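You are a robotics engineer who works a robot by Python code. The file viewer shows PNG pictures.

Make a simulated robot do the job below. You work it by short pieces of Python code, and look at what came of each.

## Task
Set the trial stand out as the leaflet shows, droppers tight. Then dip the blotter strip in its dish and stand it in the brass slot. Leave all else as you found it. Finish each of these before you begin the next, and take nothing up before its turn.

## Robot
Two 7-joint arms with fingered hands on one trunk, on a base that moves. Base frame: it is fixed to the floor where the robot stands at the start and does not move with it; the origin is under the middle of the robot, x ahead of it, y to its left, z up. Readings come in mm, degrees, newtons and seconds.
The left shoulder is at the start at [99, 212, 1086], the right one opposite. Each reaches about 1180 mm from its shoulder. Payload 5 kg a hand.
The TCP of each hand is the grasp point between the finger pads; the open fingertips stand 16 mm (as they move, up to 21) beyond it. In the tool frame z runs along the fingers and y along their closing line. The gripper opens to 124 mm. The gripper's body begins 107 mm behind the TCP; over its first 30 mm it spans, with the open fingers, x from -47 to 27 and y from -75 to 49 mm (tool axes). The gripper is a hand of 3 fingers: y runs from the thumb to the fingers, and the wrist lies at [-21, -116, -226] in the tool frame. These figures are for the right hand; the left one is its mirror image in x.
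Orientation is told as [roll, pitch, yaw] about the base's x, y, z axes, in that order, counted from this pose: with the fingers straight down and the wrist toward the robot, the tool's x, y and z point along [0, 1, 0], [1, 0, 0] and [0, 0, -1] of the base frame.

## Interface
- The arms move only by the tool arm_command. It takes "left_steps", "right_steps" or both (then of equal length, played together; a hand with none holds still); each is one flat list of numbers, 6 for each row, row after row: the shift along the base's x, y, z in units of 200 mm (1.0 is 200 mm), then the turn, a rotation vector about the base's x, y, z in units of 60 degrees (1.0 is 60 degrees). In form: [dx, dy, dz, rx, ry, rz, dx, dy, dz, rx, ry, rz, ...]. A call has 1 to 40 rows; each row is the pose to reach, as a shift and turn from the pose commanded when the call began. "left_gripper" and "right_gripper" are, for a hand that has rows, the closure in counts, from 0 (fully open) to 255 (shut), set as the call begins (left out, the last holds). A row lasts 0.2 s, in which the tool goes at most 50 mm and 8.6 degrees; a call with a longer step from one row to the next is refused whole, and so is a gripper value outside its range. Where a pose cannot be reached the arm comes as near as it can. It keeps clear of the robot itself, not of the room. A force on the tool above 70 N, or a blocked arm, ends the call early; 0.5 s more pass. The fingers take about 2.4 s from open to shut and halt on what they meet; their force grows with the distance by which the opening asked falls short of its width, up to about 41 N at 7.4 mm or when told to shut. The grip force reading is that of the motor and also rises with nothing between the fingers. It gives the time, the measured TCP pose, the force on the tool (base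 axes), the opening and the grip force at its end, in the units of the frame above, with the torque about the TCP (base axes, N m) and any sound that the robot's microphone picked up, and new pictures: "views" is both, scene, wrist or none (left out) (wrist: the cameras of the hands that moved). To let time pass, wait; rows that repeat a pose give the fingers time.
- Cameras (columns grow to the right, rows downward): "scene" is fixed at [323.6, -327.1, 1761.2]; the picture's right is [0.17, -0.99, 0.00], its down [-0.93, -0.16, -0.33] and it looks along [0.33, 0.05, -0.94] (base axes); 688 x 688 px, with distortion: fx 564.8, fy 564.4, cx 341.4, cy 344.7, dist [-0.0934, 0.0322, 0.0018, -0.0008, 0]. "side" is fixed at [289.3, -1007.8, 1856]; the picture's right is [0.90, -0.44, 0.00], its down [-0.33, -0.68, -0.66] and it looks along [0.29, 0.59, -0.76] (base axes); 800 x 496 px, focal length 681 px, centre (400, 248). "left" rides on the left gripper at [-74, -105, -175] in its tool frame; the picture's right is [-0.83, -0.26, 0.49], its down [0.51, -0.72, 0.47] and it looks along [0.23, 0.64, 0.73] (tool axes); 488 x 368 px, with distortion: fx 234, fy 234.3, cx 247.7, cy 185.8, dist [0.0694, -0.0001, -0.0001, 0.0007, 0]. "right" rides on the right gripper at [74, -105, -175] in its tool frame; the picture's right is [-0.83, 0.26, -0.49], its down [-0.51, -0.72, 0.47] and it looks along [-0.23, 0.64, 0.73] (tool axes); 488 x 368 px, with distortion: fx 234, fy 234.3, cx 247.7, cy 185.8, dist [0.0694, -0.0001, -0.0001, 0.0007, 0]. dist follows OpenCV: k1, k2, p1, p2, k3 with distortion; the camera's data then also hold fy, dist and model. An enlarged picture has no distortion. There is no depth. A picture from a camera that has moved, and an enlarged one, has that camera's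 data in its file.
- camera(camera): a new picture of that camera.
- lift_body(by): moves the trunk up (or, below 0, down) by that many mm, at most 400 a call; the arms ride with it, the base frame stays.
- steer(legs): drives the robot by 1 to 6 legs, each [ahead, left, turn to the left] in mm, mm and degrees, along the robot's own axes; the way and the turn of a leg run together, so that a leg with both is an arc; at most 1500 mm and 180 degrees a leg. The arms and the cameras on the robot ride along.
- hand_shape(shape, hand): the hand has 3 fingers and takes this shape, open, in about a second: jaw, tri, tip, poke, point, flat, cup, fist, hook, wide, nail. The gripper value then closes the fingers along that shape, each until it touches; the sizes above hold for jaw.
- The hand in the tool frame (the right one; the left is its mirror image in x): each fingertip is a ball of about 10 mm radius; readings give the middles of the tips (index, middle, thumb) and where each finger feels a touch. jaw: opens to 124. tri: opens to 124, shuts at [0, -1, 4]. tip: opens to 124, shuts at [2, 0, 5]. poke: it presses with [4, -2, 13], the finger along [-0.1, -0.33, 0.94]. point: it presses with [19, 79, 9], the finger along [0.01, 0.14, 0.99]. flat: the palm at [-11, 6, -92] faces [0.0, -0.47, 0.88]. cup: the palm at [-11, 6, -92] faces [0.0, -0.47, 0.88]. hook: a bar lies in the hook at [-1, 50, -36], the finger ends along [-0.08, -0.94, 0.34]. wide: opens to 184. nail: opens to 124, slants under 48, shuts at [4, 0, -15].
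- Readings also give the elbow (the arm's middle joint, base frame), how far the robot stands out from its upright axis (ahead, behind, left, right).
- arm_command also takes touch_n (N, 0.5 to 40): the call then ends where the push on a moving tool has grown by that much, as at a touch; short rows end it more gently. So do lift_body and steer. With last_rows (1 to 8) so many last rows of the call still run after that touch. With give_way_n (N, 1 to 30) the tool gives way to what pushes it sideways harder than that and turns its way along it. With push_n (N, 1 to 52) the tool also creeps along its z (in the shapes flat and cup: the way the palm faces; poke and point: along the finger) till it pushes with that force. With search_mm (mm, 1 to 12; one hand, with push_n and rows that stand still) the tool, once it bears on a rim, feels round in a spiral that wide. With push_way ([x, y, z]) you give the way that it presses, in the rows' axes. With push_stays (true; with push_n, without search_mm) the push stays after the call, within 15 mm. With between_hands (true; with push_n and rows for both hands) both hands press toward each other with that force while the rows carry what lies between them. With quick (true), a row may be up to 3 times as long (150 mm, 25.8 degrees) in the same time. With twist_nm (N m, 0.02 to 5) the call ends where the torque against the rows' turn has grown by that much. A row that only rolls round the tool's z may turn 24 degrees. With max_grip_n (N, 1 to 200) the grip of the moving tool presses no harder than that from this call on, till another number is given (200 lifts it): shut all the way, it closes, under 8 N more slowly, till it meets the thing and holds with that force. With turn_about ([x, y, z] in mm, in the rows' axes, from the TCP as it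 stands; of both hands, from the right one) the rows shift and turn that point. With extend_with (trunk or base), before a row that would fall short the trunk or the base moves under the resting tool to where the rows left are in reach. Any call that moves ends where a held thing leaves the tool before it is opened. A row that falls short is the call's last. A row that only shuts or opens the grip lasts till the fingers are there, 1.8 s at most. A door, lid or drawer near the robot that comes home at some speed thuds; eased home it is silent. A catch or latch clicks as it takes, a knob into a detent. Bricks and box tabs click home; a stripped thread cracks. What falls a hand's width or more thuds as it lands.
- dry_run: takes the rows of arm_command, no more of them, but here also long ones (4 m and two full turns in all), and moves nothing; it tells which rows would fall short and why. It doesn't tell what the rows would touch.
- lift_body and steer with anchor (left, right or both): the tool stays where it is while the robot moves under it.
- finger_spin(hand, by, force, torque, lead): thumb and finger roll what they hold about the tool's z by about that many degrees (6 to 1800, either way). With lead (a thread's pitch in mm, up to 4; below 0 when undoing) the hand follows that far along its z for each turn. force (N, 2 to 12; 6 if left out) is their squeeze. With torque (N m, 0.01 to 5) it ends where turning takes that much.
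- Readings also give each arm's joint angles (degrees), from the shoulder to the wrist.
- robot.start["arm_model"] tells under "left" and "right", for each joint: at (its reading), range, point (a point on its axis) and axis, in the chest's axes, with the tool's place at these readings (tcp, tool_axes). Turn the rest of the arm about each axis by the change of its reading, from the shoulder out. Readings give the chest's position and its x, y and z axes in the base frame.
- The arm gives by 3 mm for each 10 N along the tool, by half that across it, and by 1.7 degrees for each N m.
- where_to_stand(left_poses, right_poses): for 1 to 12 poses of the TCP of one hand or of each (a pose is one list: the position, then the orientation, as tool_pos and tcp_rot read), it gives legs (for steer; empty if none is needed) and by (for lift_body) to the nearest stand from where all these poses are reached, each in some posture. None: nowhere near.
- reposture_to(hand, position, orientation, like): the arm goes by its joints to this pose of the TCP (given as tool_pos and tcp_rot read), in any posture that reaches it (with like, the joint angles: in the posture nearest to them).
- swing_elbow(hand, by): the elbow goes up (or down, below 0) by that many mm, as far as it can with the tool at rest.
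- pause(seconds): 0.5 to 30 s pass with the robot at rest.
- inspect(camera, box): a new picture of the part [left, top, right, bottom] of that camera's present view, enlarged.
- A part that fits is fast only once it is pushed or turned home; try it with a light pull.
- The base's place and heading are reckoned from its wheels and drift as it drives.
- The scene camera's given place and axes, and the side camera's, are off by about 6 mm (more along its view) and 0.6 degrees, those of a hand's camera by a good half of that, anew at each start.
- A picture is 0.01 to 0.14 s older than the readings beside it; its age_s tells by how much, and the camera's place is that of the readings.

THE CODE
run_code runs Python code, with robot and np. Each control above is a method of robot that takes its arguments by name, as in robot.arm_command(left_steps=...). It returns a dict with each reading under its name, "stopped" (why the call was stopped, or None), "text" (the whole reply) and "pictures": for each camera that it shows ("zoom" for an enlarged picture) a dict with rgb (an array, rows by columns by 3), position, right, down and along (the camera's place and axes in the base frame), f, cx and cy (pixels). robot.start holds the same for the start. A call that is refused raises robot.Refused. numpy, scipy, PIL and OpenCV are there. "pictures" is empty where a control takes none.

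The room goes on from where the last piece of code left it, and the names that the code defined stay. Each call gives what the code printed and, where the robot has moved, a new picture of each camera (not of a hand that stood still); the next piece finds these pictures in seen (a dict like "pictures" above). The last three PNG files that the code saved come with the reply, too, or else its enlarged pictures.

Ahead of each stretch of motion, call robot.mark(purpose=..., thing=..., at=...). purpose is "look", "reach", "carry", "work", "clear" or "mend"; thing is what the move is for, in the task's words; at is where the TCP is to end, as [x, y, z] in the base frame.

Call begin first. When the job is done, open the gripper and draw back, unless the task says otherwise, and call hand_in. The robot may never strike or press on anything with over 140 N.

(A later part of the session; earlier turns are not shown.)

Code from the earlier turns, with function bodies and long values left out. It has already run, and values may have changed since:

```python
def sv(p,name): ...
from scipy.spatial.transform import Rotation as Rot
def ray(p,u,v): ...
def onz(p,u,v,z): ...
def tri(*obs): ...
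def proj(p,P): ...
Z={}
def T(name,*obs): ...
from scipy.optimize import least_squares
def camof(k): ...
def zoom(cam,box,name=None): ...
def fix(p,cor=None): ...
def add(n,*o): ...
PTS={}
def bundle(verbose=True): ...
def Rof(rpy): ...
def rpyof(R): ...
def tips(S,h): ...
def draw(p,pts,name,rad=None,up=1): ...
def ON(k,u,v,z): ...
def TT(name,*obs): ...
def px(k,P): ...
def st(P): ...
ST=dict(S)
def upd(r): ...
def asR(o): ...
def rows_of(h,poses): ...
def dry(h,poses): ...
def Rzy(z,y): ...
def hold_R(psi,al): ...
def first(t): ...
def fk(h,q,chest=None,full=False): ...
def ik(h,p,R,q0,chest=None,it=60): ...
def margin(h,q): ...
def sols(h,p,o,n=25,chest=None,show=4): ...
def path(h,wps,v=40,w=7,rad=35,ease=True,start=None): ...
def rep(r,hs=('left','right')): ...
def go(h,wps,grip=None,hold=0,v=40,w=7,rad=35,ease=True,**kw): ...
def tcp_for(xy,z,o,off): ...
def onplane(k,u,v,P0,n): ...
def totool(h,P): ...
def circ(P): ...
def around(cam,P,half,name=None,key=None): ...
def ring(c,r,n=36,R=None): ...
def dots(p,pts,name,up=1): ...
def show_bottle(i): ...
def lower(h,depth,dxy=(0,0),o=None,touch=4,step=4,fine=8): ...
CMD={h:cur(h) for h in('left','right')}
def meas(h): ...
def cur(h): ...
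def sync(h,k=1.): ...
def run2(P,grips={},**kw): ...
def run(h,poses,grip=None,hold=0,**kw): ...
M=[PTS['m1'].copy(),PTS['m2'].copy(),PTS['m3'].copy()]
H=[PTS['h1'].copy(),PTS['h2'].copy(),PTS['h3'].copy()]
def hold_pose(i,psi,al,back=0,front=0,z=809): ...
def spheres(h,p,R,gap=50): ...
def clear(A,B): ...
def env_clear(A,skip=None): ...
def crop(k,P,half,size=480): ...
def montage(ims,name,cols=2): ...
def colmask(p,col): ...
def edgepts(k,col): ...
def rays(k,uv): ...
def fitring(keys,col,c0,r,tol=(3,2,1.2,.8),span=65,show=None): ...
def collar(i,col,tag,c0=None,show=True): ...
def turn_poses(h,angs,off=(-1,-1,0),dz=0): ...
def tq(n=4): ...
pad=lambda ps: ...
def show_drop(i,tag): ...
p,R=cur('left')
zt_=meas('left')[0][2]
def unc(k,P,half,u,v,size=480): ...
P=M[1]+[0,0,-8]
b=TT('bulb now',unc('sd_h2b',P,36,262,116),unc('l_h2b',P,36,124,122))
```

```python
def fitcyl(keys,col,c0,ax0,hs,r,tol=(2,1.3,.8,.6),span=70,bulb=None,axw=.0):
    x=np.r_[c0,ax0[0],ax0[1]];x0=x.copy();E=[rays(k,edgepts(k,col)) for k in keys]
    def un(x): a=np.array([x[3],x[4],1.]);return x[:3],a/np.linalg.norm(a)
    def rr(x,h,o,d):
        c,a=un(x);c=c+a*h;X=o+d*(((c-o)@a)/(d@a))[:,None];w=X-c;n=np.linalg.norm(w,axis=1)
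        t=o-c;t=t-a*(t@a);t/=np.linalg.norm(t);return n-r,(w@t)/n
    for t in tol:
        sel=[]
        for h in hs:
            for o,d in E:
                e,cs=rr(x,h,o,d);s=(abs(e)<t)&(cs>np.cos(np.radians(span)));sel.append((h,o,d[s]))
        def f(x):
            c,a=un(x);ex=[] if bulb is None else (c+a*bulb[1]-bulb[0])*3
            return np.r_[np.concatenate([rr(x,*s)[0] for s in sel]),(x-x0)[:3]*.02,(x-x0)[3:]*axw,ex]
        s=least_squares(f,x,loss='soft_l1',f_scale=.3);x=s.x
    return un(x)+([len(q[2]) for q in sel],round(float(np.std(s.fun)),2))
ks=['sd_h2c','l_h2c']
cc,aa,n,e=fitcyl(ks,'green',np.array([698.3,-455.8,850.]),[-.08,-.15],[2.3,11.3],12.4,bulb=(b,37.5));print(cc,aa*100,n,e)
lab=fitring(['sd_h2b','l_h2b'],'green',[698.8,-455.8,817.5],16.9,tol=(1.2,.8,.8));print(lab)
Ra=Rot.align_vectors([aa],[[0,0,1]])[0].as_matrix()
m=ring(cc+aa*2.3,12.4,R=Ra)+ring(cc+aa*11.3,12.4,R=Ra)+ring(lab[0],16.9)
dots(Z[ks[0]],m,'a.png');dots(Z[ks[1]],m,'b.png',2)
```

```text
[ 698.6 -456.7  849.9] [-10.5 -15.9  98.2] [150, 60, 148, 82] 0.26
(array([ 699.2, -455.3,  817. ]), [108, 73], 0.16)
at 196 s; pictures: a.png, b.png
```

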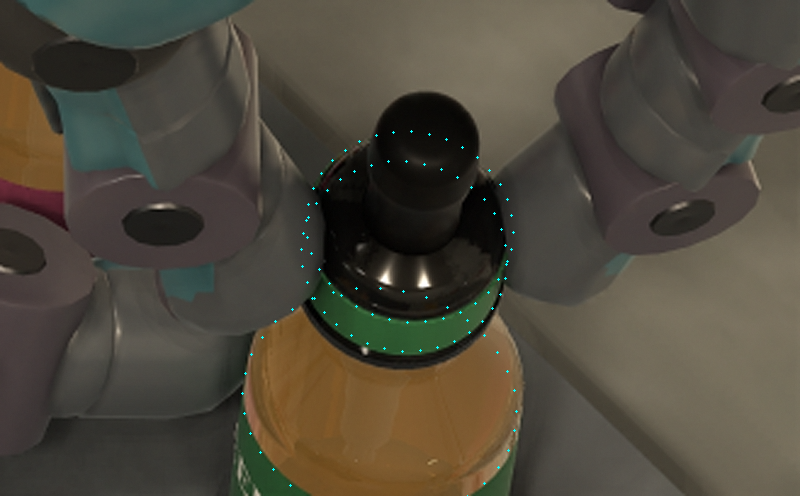

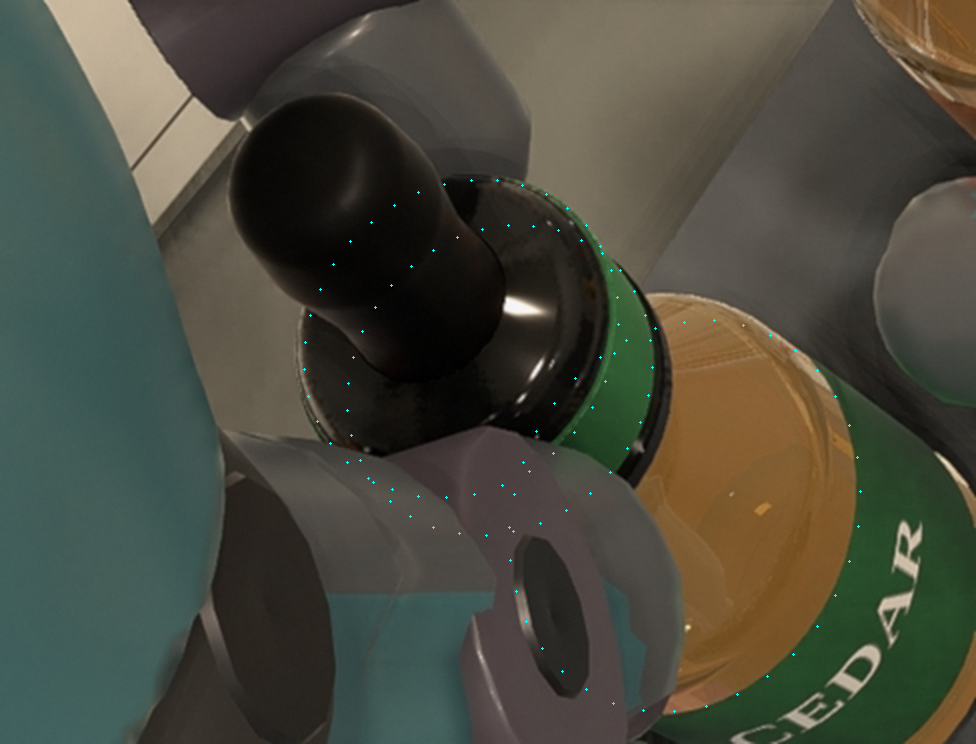

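```python
p,R=cur('left');s=np.array([1.8,2.2,0])
r=run('left',[(p+s*.5+[0,0,.5],R),(p+s+[0,0,.3],R),(p+s,R)]+[(p+s+[0,0,-d],R) for d in (1.5,3,5,7,9,11,13)],touch_n=3)
ks=collar(1,'green','h2d')
```

```text
t 198.1 stopped: stopped in row 6 (left hand): the force on the tool changed by as much as was asked; the commanded pose now lies on the row's line, as far along as the tool got
left [700.3, -451.9, 864.0] [-0.2, 0.1, -18.4] F [0.0, 0.4, 2.0] T [-0.01, -0.03, 0.01] gap 20.6 gf 9.0 
   tips [[-2.4, 16.3, 4.7], [11.4, -2.2, -71.3], [0.0, -21.6, 3.0]] q [128.2, -16.3, -92.8, 71.9, 57.7, -75.8, 75.1]
  > left_touch: [[-2.6, 11.1, 4.9], -, [-1.1, -13.5, 2.5]]
  > left joints allow a turn about the tool's z of: [100.0, -20.0]
  > stopped in row 6 (left hand): the force on the tool changed by as much as was asked; the commanded pose now lies on the row's line, as far along as the tool got
   est left [ 700.3 -451.9  864. ]
at 198 s; pictures: scene, side, a.png
```

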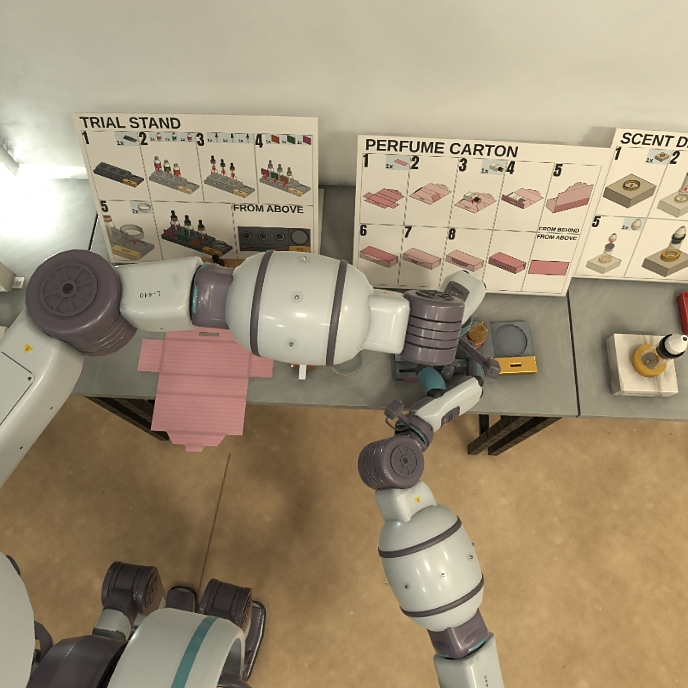

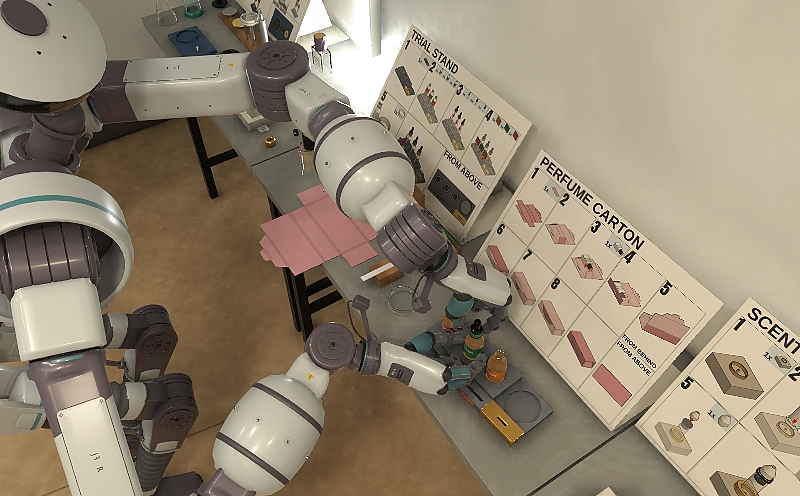

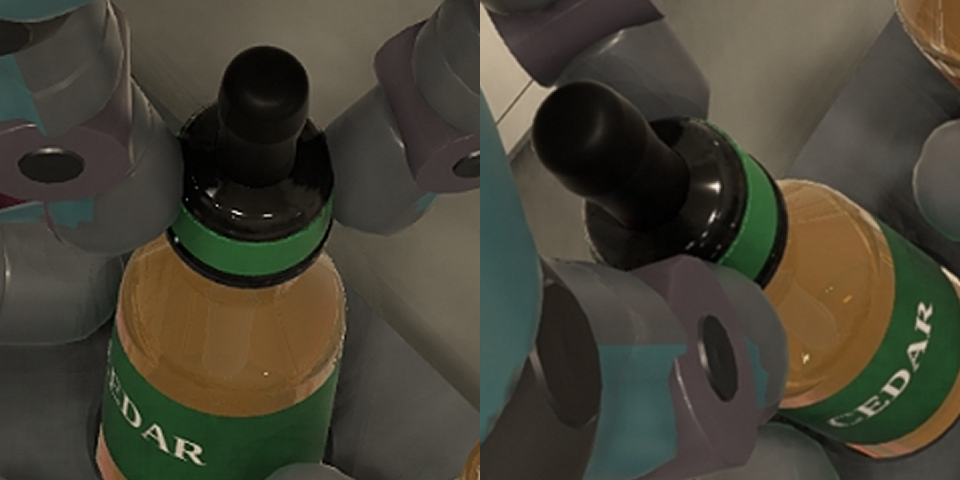

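```python
robot.mark(purpose='mend',thing='green dropper',at=[699.8,-454.5,863])
p,R=cur('left')
r=run('left',[(p+[0,-1.2,0],R)],grip=186,hold=3)
ks=collar(1,'green','h2e')
```

```text
t 199.4 stopped: None
left [700.6, -455.2, 862.6] [-0.2, 0.2, -18.3] F [0.0, 0.6, 0.2] T [-0.01, -0.01, -0.02] gap 34.4 gf 0.1 
   tips [[-1.1, 25.7, 5.1], [11.6, -5.2, -60.1], [0.4, -27.8, 3.7]] q [128.1, -16.4, -92.8, 71.6, 57.7, -75.7, 75.0]
  > left_mean force: [0.15, -0.09, 0.24]
  > right_mean force: [-0.08, -0.2, -0.15]
  > left joints allow a turn about the tool's z of: [100.0, -20.0]
   est left [ 700.4 -453.7  863.6]
at 200 s; pictures: scene, left, side, a.png
```

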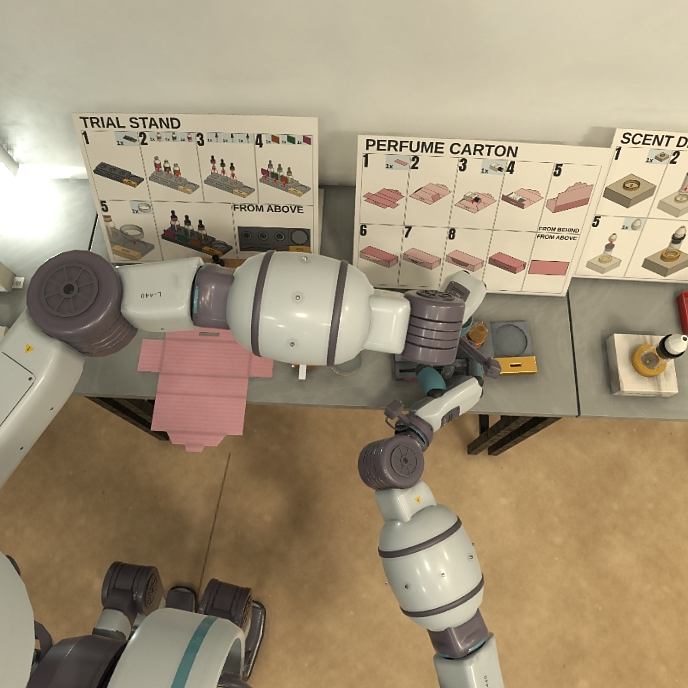

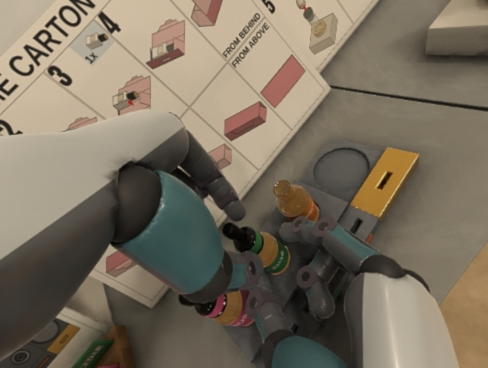

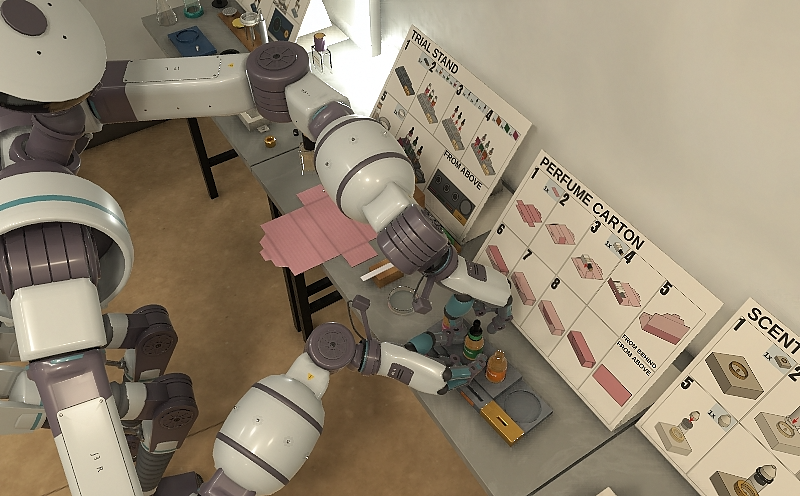

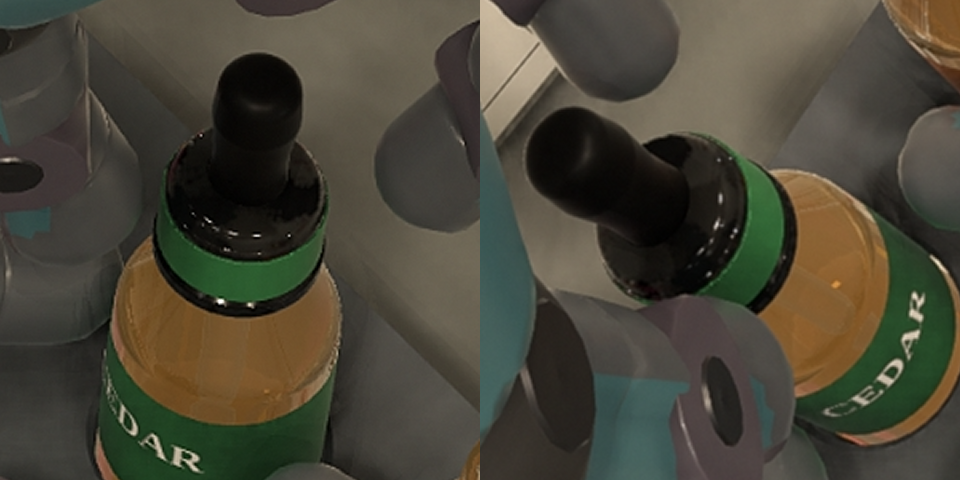

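```python
b=TT('bulb',unc('sd_h2e',P,36,258,96),unc('l_h2e',P,36,97,158))
cc,aa,n,e=fitcyl(ks,'green',np.array([698.8,-456,842.]),[0,0],[2.3,11.3],12.4,bulb=(b,37.5));print(cc,aa*100,n,e)
lab=fitring(ks,'green',[698.8,-455.8,817.5],16.9,tol=(1.2,.8,.8));print(lab)
robot.mark(purpose='reach',thing='cedar bottle (to hold it still)',at=(cur('right')[0]+[5,1,0]).tolist())
pr,Rr=cur('right');f=np.array([np.cos(np.radians(11)),np.sin(np.radians(11)),0])
pl,Rl=cur('left');pl=np.r_[700.5,-454.8,863.0];CMD['left']=(pl,Rl)
t=tcp_for([698.8,-456.2],855.3,Rl,np.array([-1.,-.8,0]))
r=run2({'right':[(pr+f*2.5,Rr),(pr+f*5,Rr)]+[(pr+f*5,Rr)]*3,'left':[((pl+t)/2,Rl),(t,Rl)]},{'right':255},max_grip_n=36)
ks=collar(1,'green','h2f')
dots(around('left',M[1]+[-10,0,-30],75),[],'b.png',2)
```

```text
bulb [ 698.5 -455.9  880.8] [0.3 0.3]
[ 700.2 -454.6  842.5] [-5.  -3.4 99.8] [70, 65, 98, 20] 0.35
(array([ 699.7, -455.3,  816.6]), [117, 70], 0.3)
t 201.7 stopped: None
right [689.5, -458.0, 809.5] [70.0, 0.3, -79.3] F [-2.0, 2.0, 0.8] T [0.07, 0.0, 0.01] gap 23.8 gf 36.1 
   tips [[1.1, 19.2, 4.5], [-12.7, -4.5, -61.7], [-0.2, -24.1, 3.1]] q [22.7, 52.4, -0.4, 130.1, -14.2, -65.3, 146.3]
left [698.0, -455.6, 855.1] [-0.3, 0.2, -18.3] F [-0.5, -0.4, 0.5] T [0.01, 0.0, -0.01] gap 35.7 gf 0.1 
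   tips [[-1.9, 27.6, 4.8], [12.6, -4.1, -56.1], [0.4, -27.8, 3.7]] q [127.5, -16.6, -93.1, 71.6, 57.1, -75.5, 75.3]
  > left_mean force: [-0.02, 0.03, 0.34]
  > right_mean force: [-0.78, 0.78, 0.6]
  > right_touch: [[3.1, 14.8, 7.2], -, [0.6, -16.7, 5.4]]
  > left joints allow a turn about the tool's z of: [100.0, -20.0]
  > right joints allow a turn about the tool's z of: [100.0, -160.0]
   est right [ 691.1 -456.7  810.5]
   est left [ 699.3 -455.5  855.2]
at 203 s; pictures: scene, right, left, side, a.png, b.png
```

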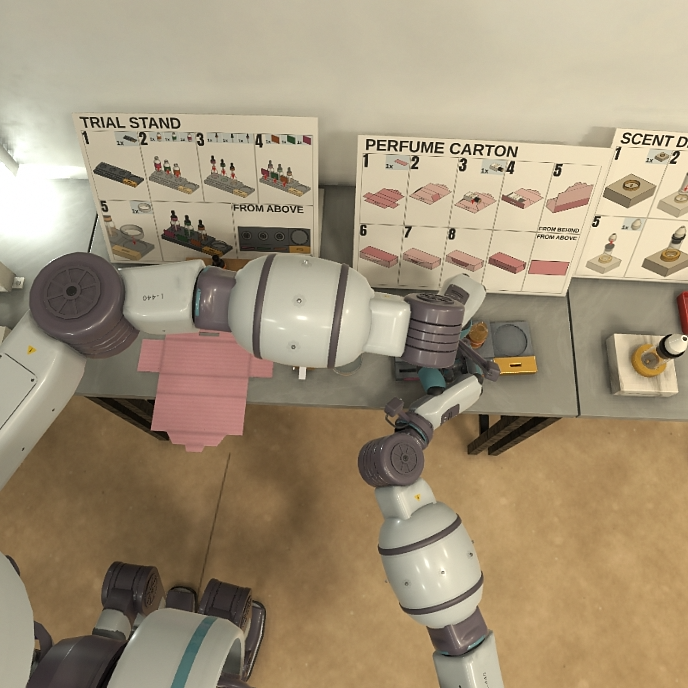

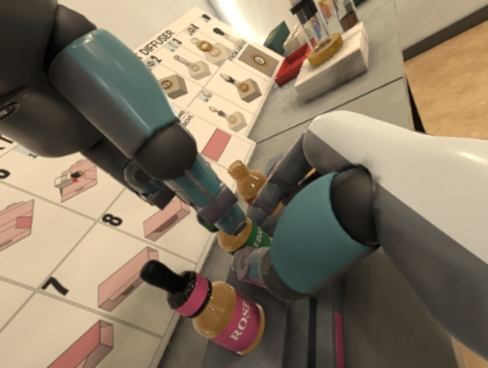

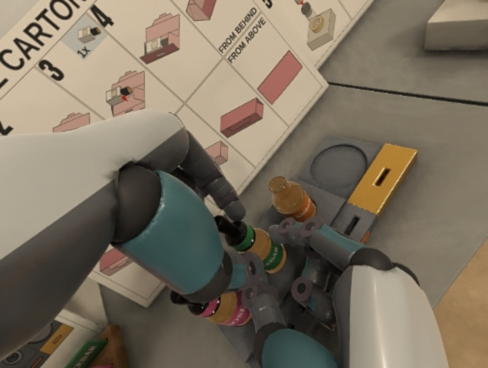

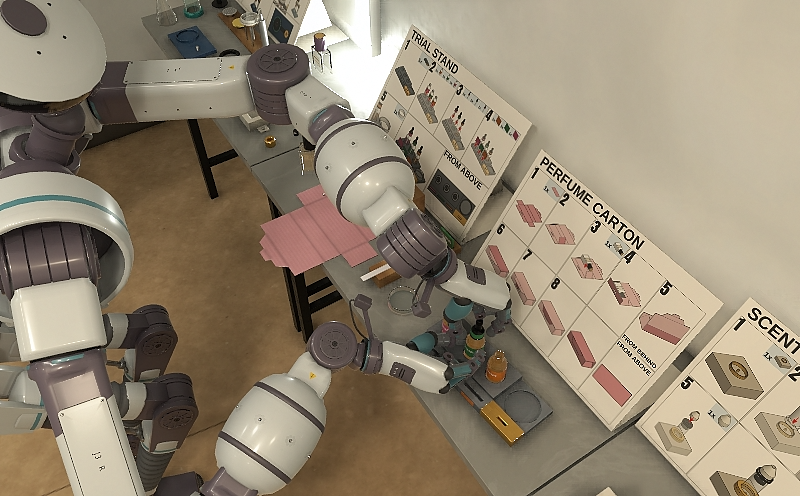

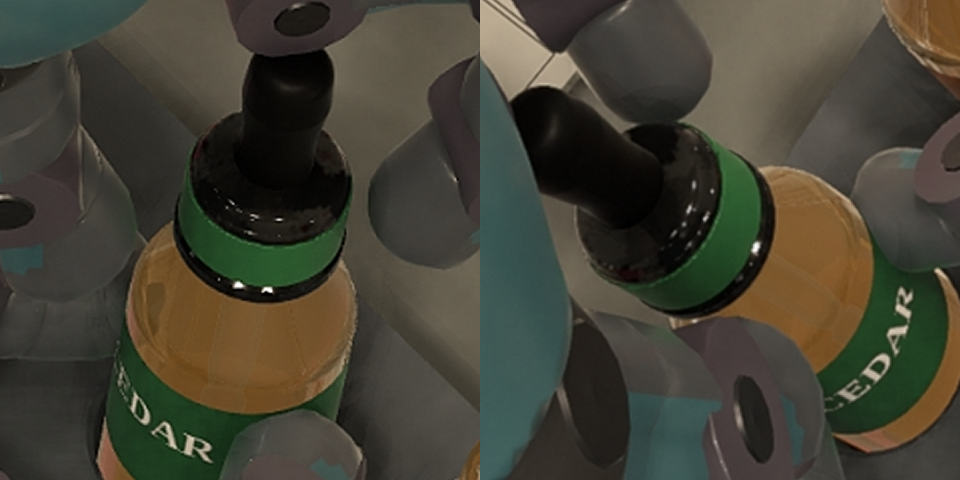

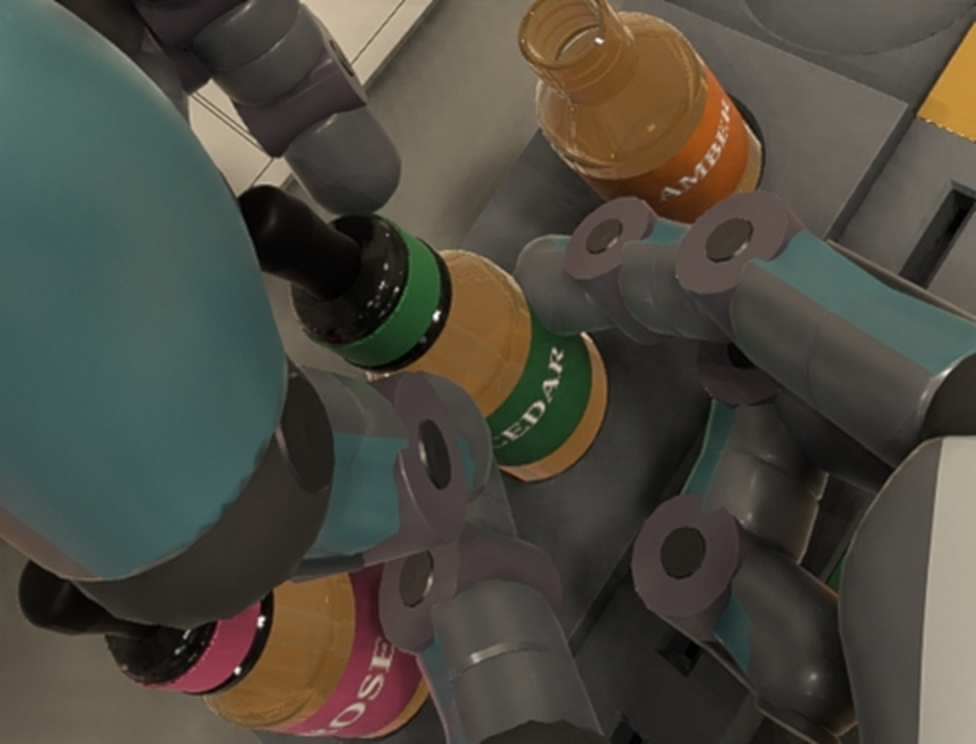

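```python
b1_=fitring(ks,'green',[703,-456,853.5],12.4,tol=(1.5,1,.8));lab=fitring(ks,'green',[701,-455.8,818],16.9,tol=(1.2,.8,.8));print(b1_,lab)
pr,Rr=cur('right')
r=run('right',[(pr+[-1.1,-.1,0],Rr),(pr+[-2.2,-.2,0],Rr)],hold=1)
ks=collar(1,'green','h2g')
b1_=fitring(ks,'green',[699.5,-456,853.5],12.4,tol=(2,1.5,1,.8));lab=fitring(ks,'green',[699.3,-455.8,818],16.9,tol=(1.2,.8,.8));print(b1_,lab)
print('collar in tool',(b1_[0]-meas('left')[0])@meas('left')[1])
```

```text
(array([ 702.7, -456.4,  854.1]), [18, 19], 0.39) (array([ 701.4, -455.9,  819.8]), [90, 52], 0.32)
t 207.7 stopped: None
right [689.1, -458.0, 809.9] [70.0, 0.3, -79.3] F [0.1, 0.2, -0.8] T [0.04, 0.02, -0.01] gap 22.5 gf 35.9 
   tips [[1.1, 19.2, 4.5], [-12.9, -4.1, -71.0], [0.1, -23.5, 2.8]] q [22.5, 52.4, -0.2, 130.3, -14.2, -65.3, 146.3]
  > right_touch: [[3.0, 14.7, 7.3], -, [1.0, -15.7, 5.1]]
  > right joints allow a turn about the tool's z of: [100.0, -160.0]
   est right [ 689.  -457.2  810.3]
(array([ 701.2, -454.1,  847.2]), [24, 77], 0.32) (array([ 697.2, -456.1,  819.7]), [31, 68], 0.37)
collar in tool [2.8 2.3 7.4]
at 208 s; pictures: scene, side, a.png
```

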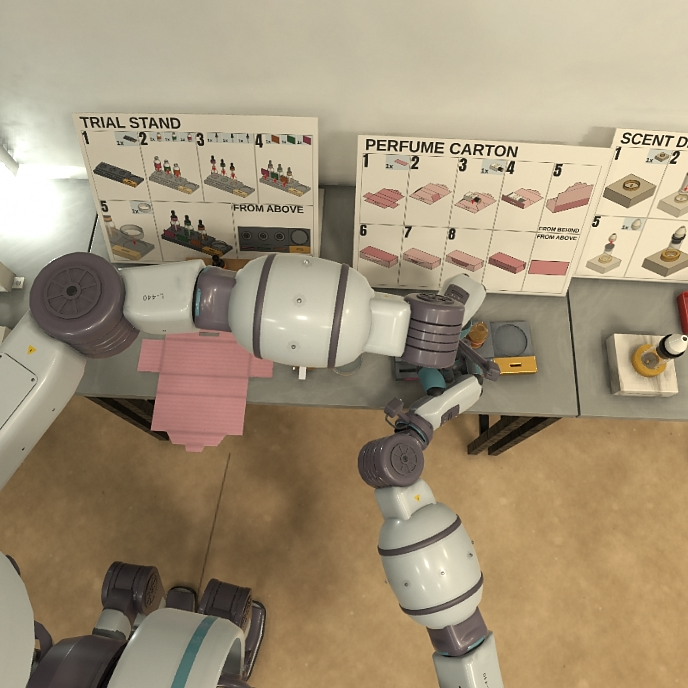

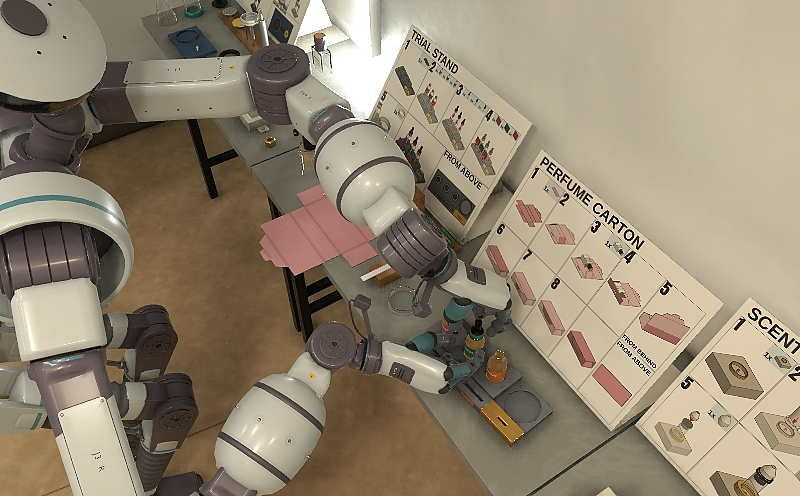

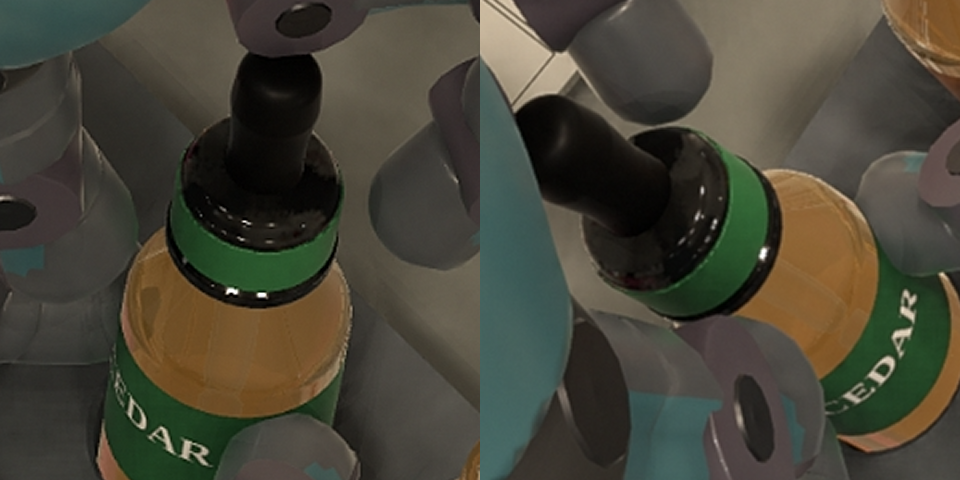

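```python
robot.mark(purpose='work',thing='green dropper',at=(meas('left')[0]-[0,0,3]).tolist())
r=upd(robot.finger_spin(hand='left',by=600,force=10,torque=0.06,lead=2));rep(r);sync('left',.7)
ks=collar(1,'green','h2h')
```

```text
t 235.4 stopped: None
left [699.0, -455.4, 852.8] [-0.2, 0.1, -18.4] F [0.5, -0.5, 2.6] T [0.06, -0.09, -0.04] gap 27.3 gf 0.1 
   tips [[-2.4, 23.3, 4.9], [12.4, -4.1, -62.3], [-1.2, -23.2, 2.9]] q [127.3, -16.6, -93.2, 71.5, 56.9, -75.4, 75.3]
right [687.3, -458.2, 810.4] [70.1, 0.2, -79.3] F [-3.3, 0.0, 2.0] T [0.01, -0.01, 0.04] gap 7.5 gf 4.8 
   tips [[3.8, 7.1, 4.3], [-12.5, -4.3, -61.1], [0.2, -11.5, 2.1]] q [22.2, 52.4, -0.1, 130.5, -14.3, -65.3, 146.3]
  > left_mean force: [0.39, -0.6, 0.18]
  > left_touch: [-, [14.7, 20.9, -27.9], -]
  > right_mean force: [-0.47, 1.16, 0.04]
  > right_touch: [[3.8, -0.1, 6.4], -, [2.9, -10.9, 10.9]]
  > fingers rolled: 606.0
  > strokes: 12
at 236 s; pictures: scene, right, left, side, a.png
```

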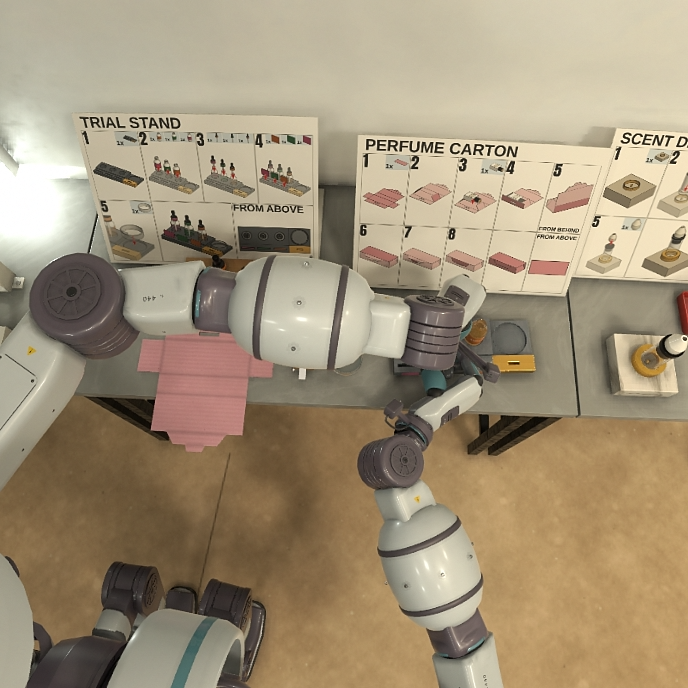

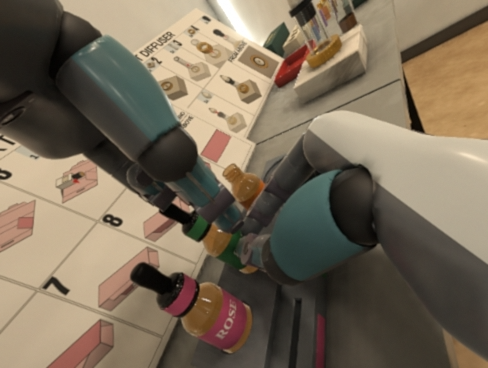

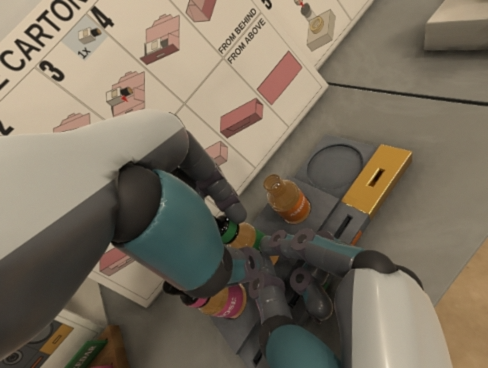

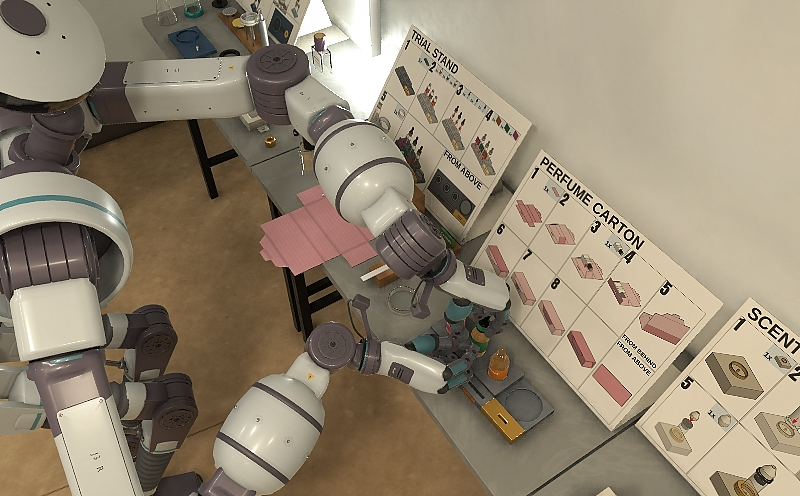

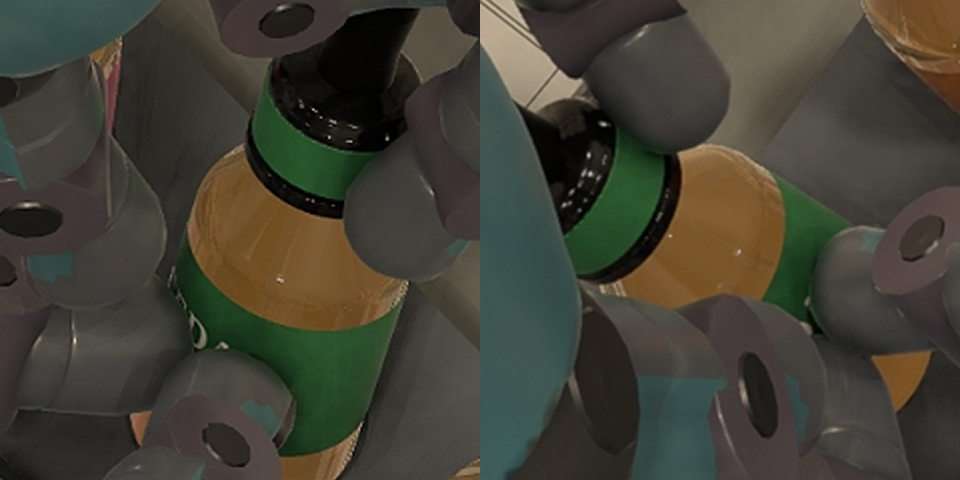

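```python
around('side',H[1]+[5,0,30],110,'a.png','sd_mis')
dots(around('right',H[1]+[10,10,35],75,None,'r_mis'),[],'b.png',2)
dots(around('left',H[1]+[0,-30,10],130,None,'l_mis'),[],'c.png',2)
Z['sc_mis']=zoom('scene',[385,270,545,430])
```

```text
at 242 s; pictures: a.png, b.png, c.png
```

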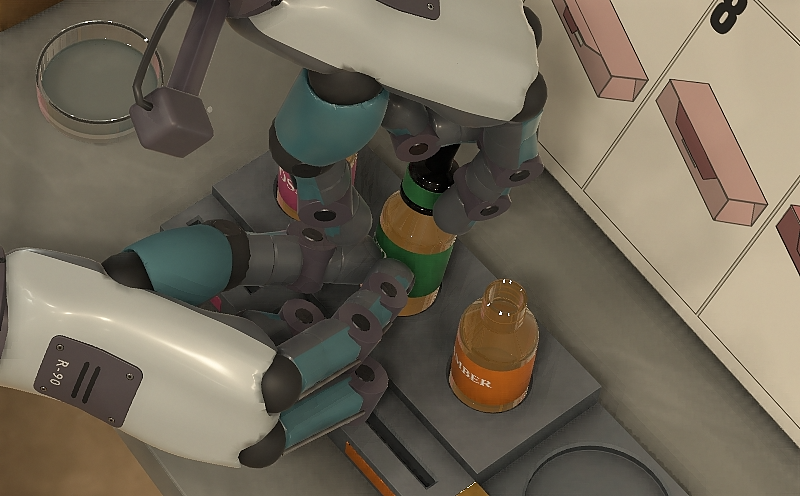

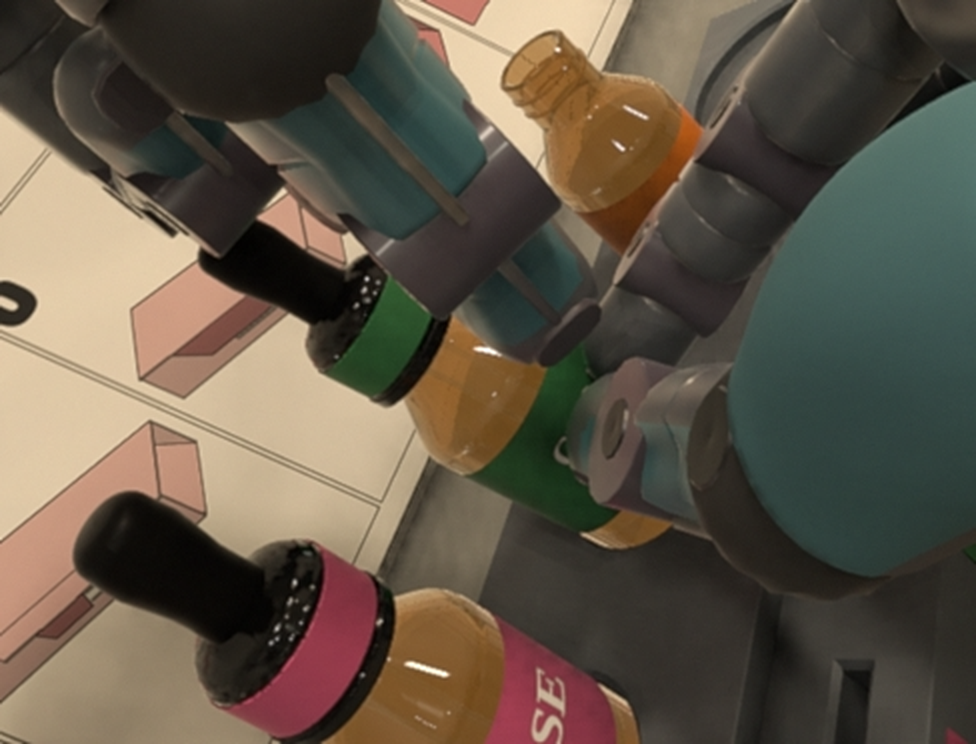

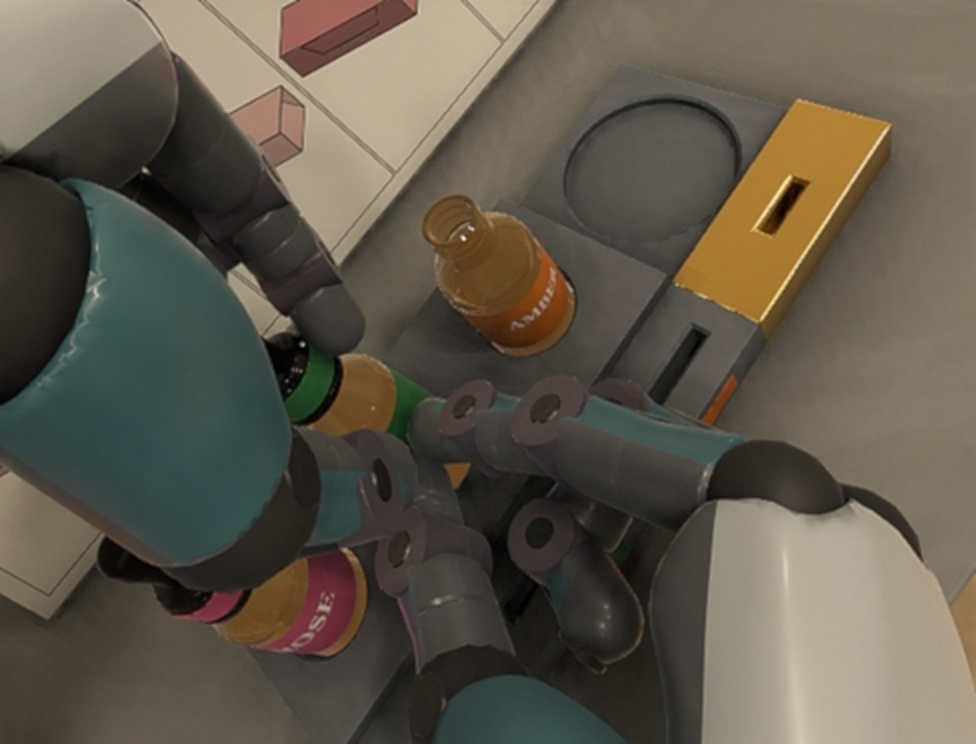

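```python
sv(Z['sc_mis'],'c.png')
print('brFR',ON('l_mis',892/2,124/2,783.5),PTS['brFR']);print('bslot',ON('l_mis',782/2,206/2,782.5),PTS['bslot'])
print('sFR',TT('',('l_mis',668/2,275/2),('sd_mis',478,474)),PTS['sFR']);print('sBR',ON('sd_mis',600,386,788.3),PTS['sBR']);print('sFL',ON('sd_mis',212,187,787.5),PTS['sFL'])
ks=['sd_h2h','l_h2h']
for ax in ([.15,.12],):
    cb=TT('collar top ctr',unc('sd_h2h',P,36,342,95),('r_mis',340/2,315/2))
    lt=fitcyl(['sd_mis','r_mis','sd_h2h'],'green',np.array([711,-448,824.]),ax,[0,-27],16.9,tol=(4,3,2,1.2,.8),span=80,axw=1);print(lt[0],lt[1]*100,lt[2:])
Ra=Rot.align_vectors([lt[1]],[[0,0,1]])[0].as_matrix()
m=sum([ring(lt[0]+lt[1]*h,r_,R=Ra) for h,r_ in[(0,16.9),(-27,16.9),(-46,16.7),(24,12.4),(34,12.4)]],[])
dots(Z['sd_mis'],m,'a.png');dots(Z['r_mis'],m,'b.png',2)
```

```text
brFR [ 671.9 -632.3  783.5] [ 671.3 -637.1  782.6]
bslot [ 678.8 -591.8  782.5] [ 677.  -596.3  782.2]
 [ 689.  -550.8  786. ] [0.7 0.7]
sFR [ 689.  -550.8  786. ] [ 684.  -554.4  788.3]
sBR [ 758.5 -537.8  788.3] [ 753.6 -539.2  788.2]
sFL [ 654.7 -372.2  787.5] [ 645.  -375.4  785.9]
collar top ctr [ 723.  -443.6  849.6] [0.3 0.3]
[ 714.7 -449.2  820.8] [21.9  8.2 97.2] ([68, 0, 124, 24, 6, 47], 0.27)
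at 242 s; pictures: c.png, a.png, b.png
```

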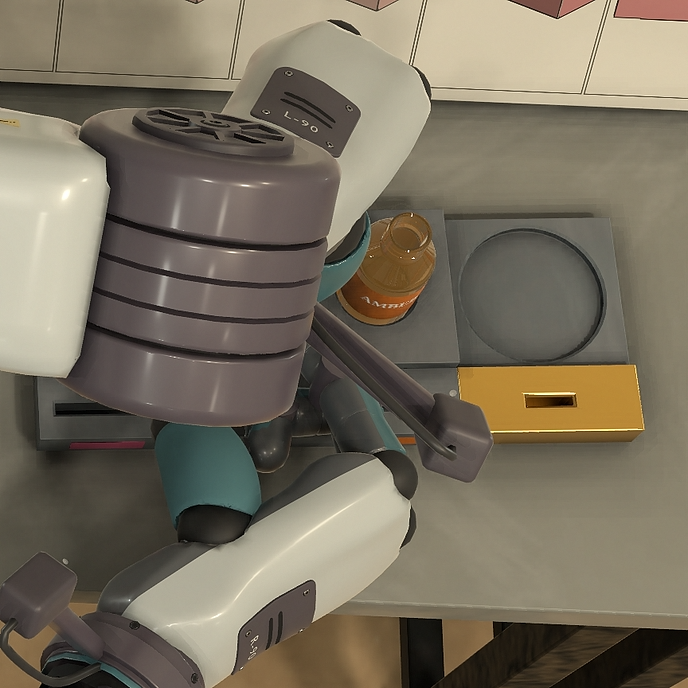

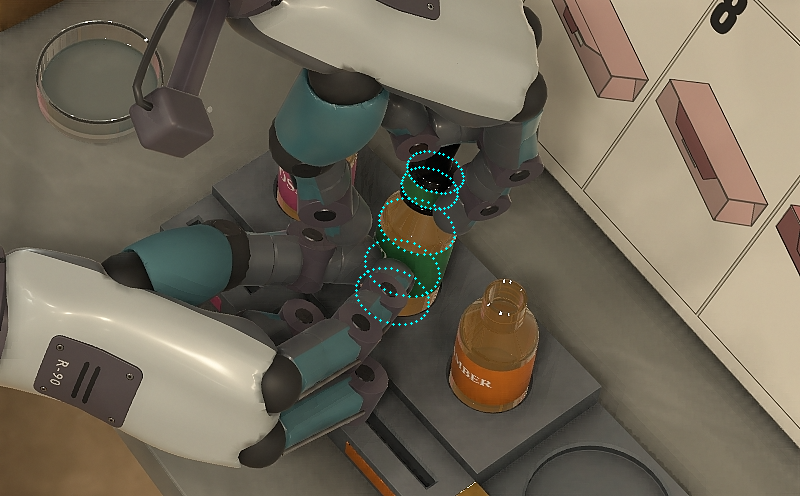

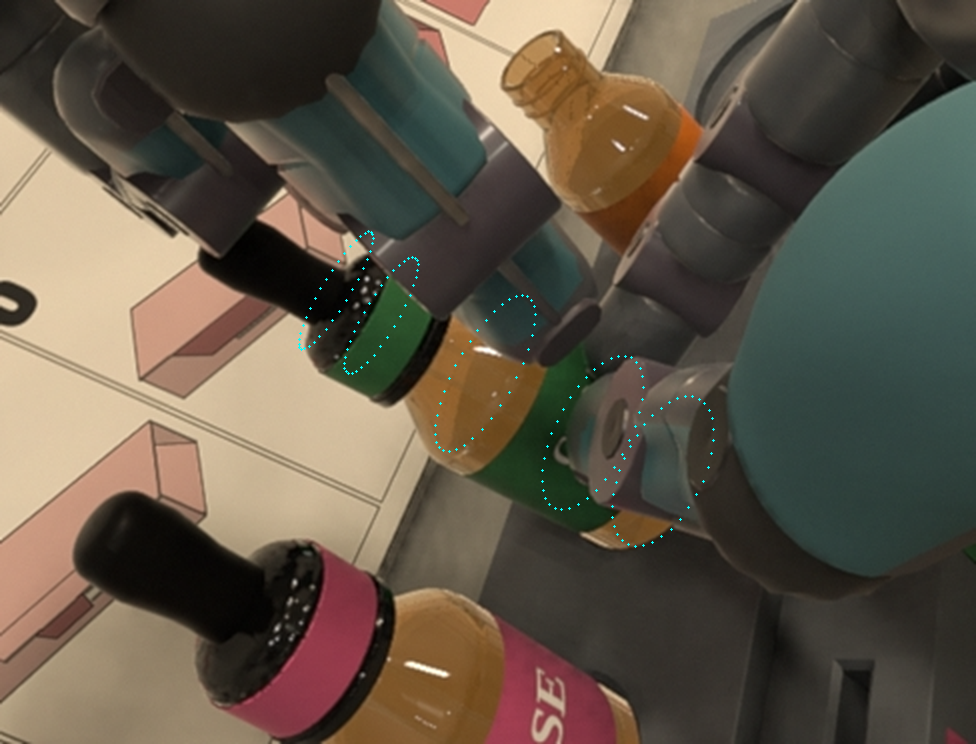

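```python
robot.mark(purpose='mend',thing='cedar bottle',at=[706,-453,868])
pl,Rl=cur('left');pr,Rr=cur('right')
r=run2({'left':[(pl+[1,0,7],Rl),(pl+[4,1,13],Rl),(pl+[7,2,15],Rl)]+[(pl+[7,2,15],Rl)]*3,'right':[(pr,Rr)]},{'left':160,'right':178})
around('side',H[1]+[5,0,30],110,'a.png','sd_mis2')
dots(around('right',H[1]+[10,10,35],75,None,'r_mis2'),[],'b.png',2)
dots(around('left',H[1]+[0,-30,10],130,None,'l_mis2'),[],'c.png',2)
```

```text
t 244.4 stopped: None
left [706.3, -453.6, 867.8] [-0.2, 0.2, -18.3] F [0.1, 0.0, -0.1] T [0.0, 0.0, -0.01] gap 46.8 gf 0.0 
   tips [[-0.6, 33.2, 4.3], [14.0, -4.4, -56.5], [0.3, -33.6, 2.5]] q [128.0, -16.3, -92.0, 71.0, 57.6, -75.9, 73.9]
right [686.9, -458.0, 810.3] [69.8, 0.1, -79.4] F [0.0, -0.1, -0.2] T [0.01, 0.0, 0.01] gap 35.9 gf 0.2 
   tips [[0.7, 28.1, 5.9], [-13.0, -4.5, -57.4], [-0.2, -30.1, 3.9]] q [22.2, 52.3, 0.0, 130.6, -14.3, -65.4, 146.2]
  > left_mean force: [0.02, -0.22, 0.15]
  > right_mean force: [-0.07, -0.03, -0.07]
  > left joints allow a turn about the tool's z of: [100.0, -20.0]
  > right joints allow a turn about the tool's z of: [100.0, -160.0]
   est left [ 706.2 -453.5  868.3]
   est right [ 688.3 -457.5  810.3]
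at 246 s; pictures: scene, right, left, side, a.png, b.png, c.png
```

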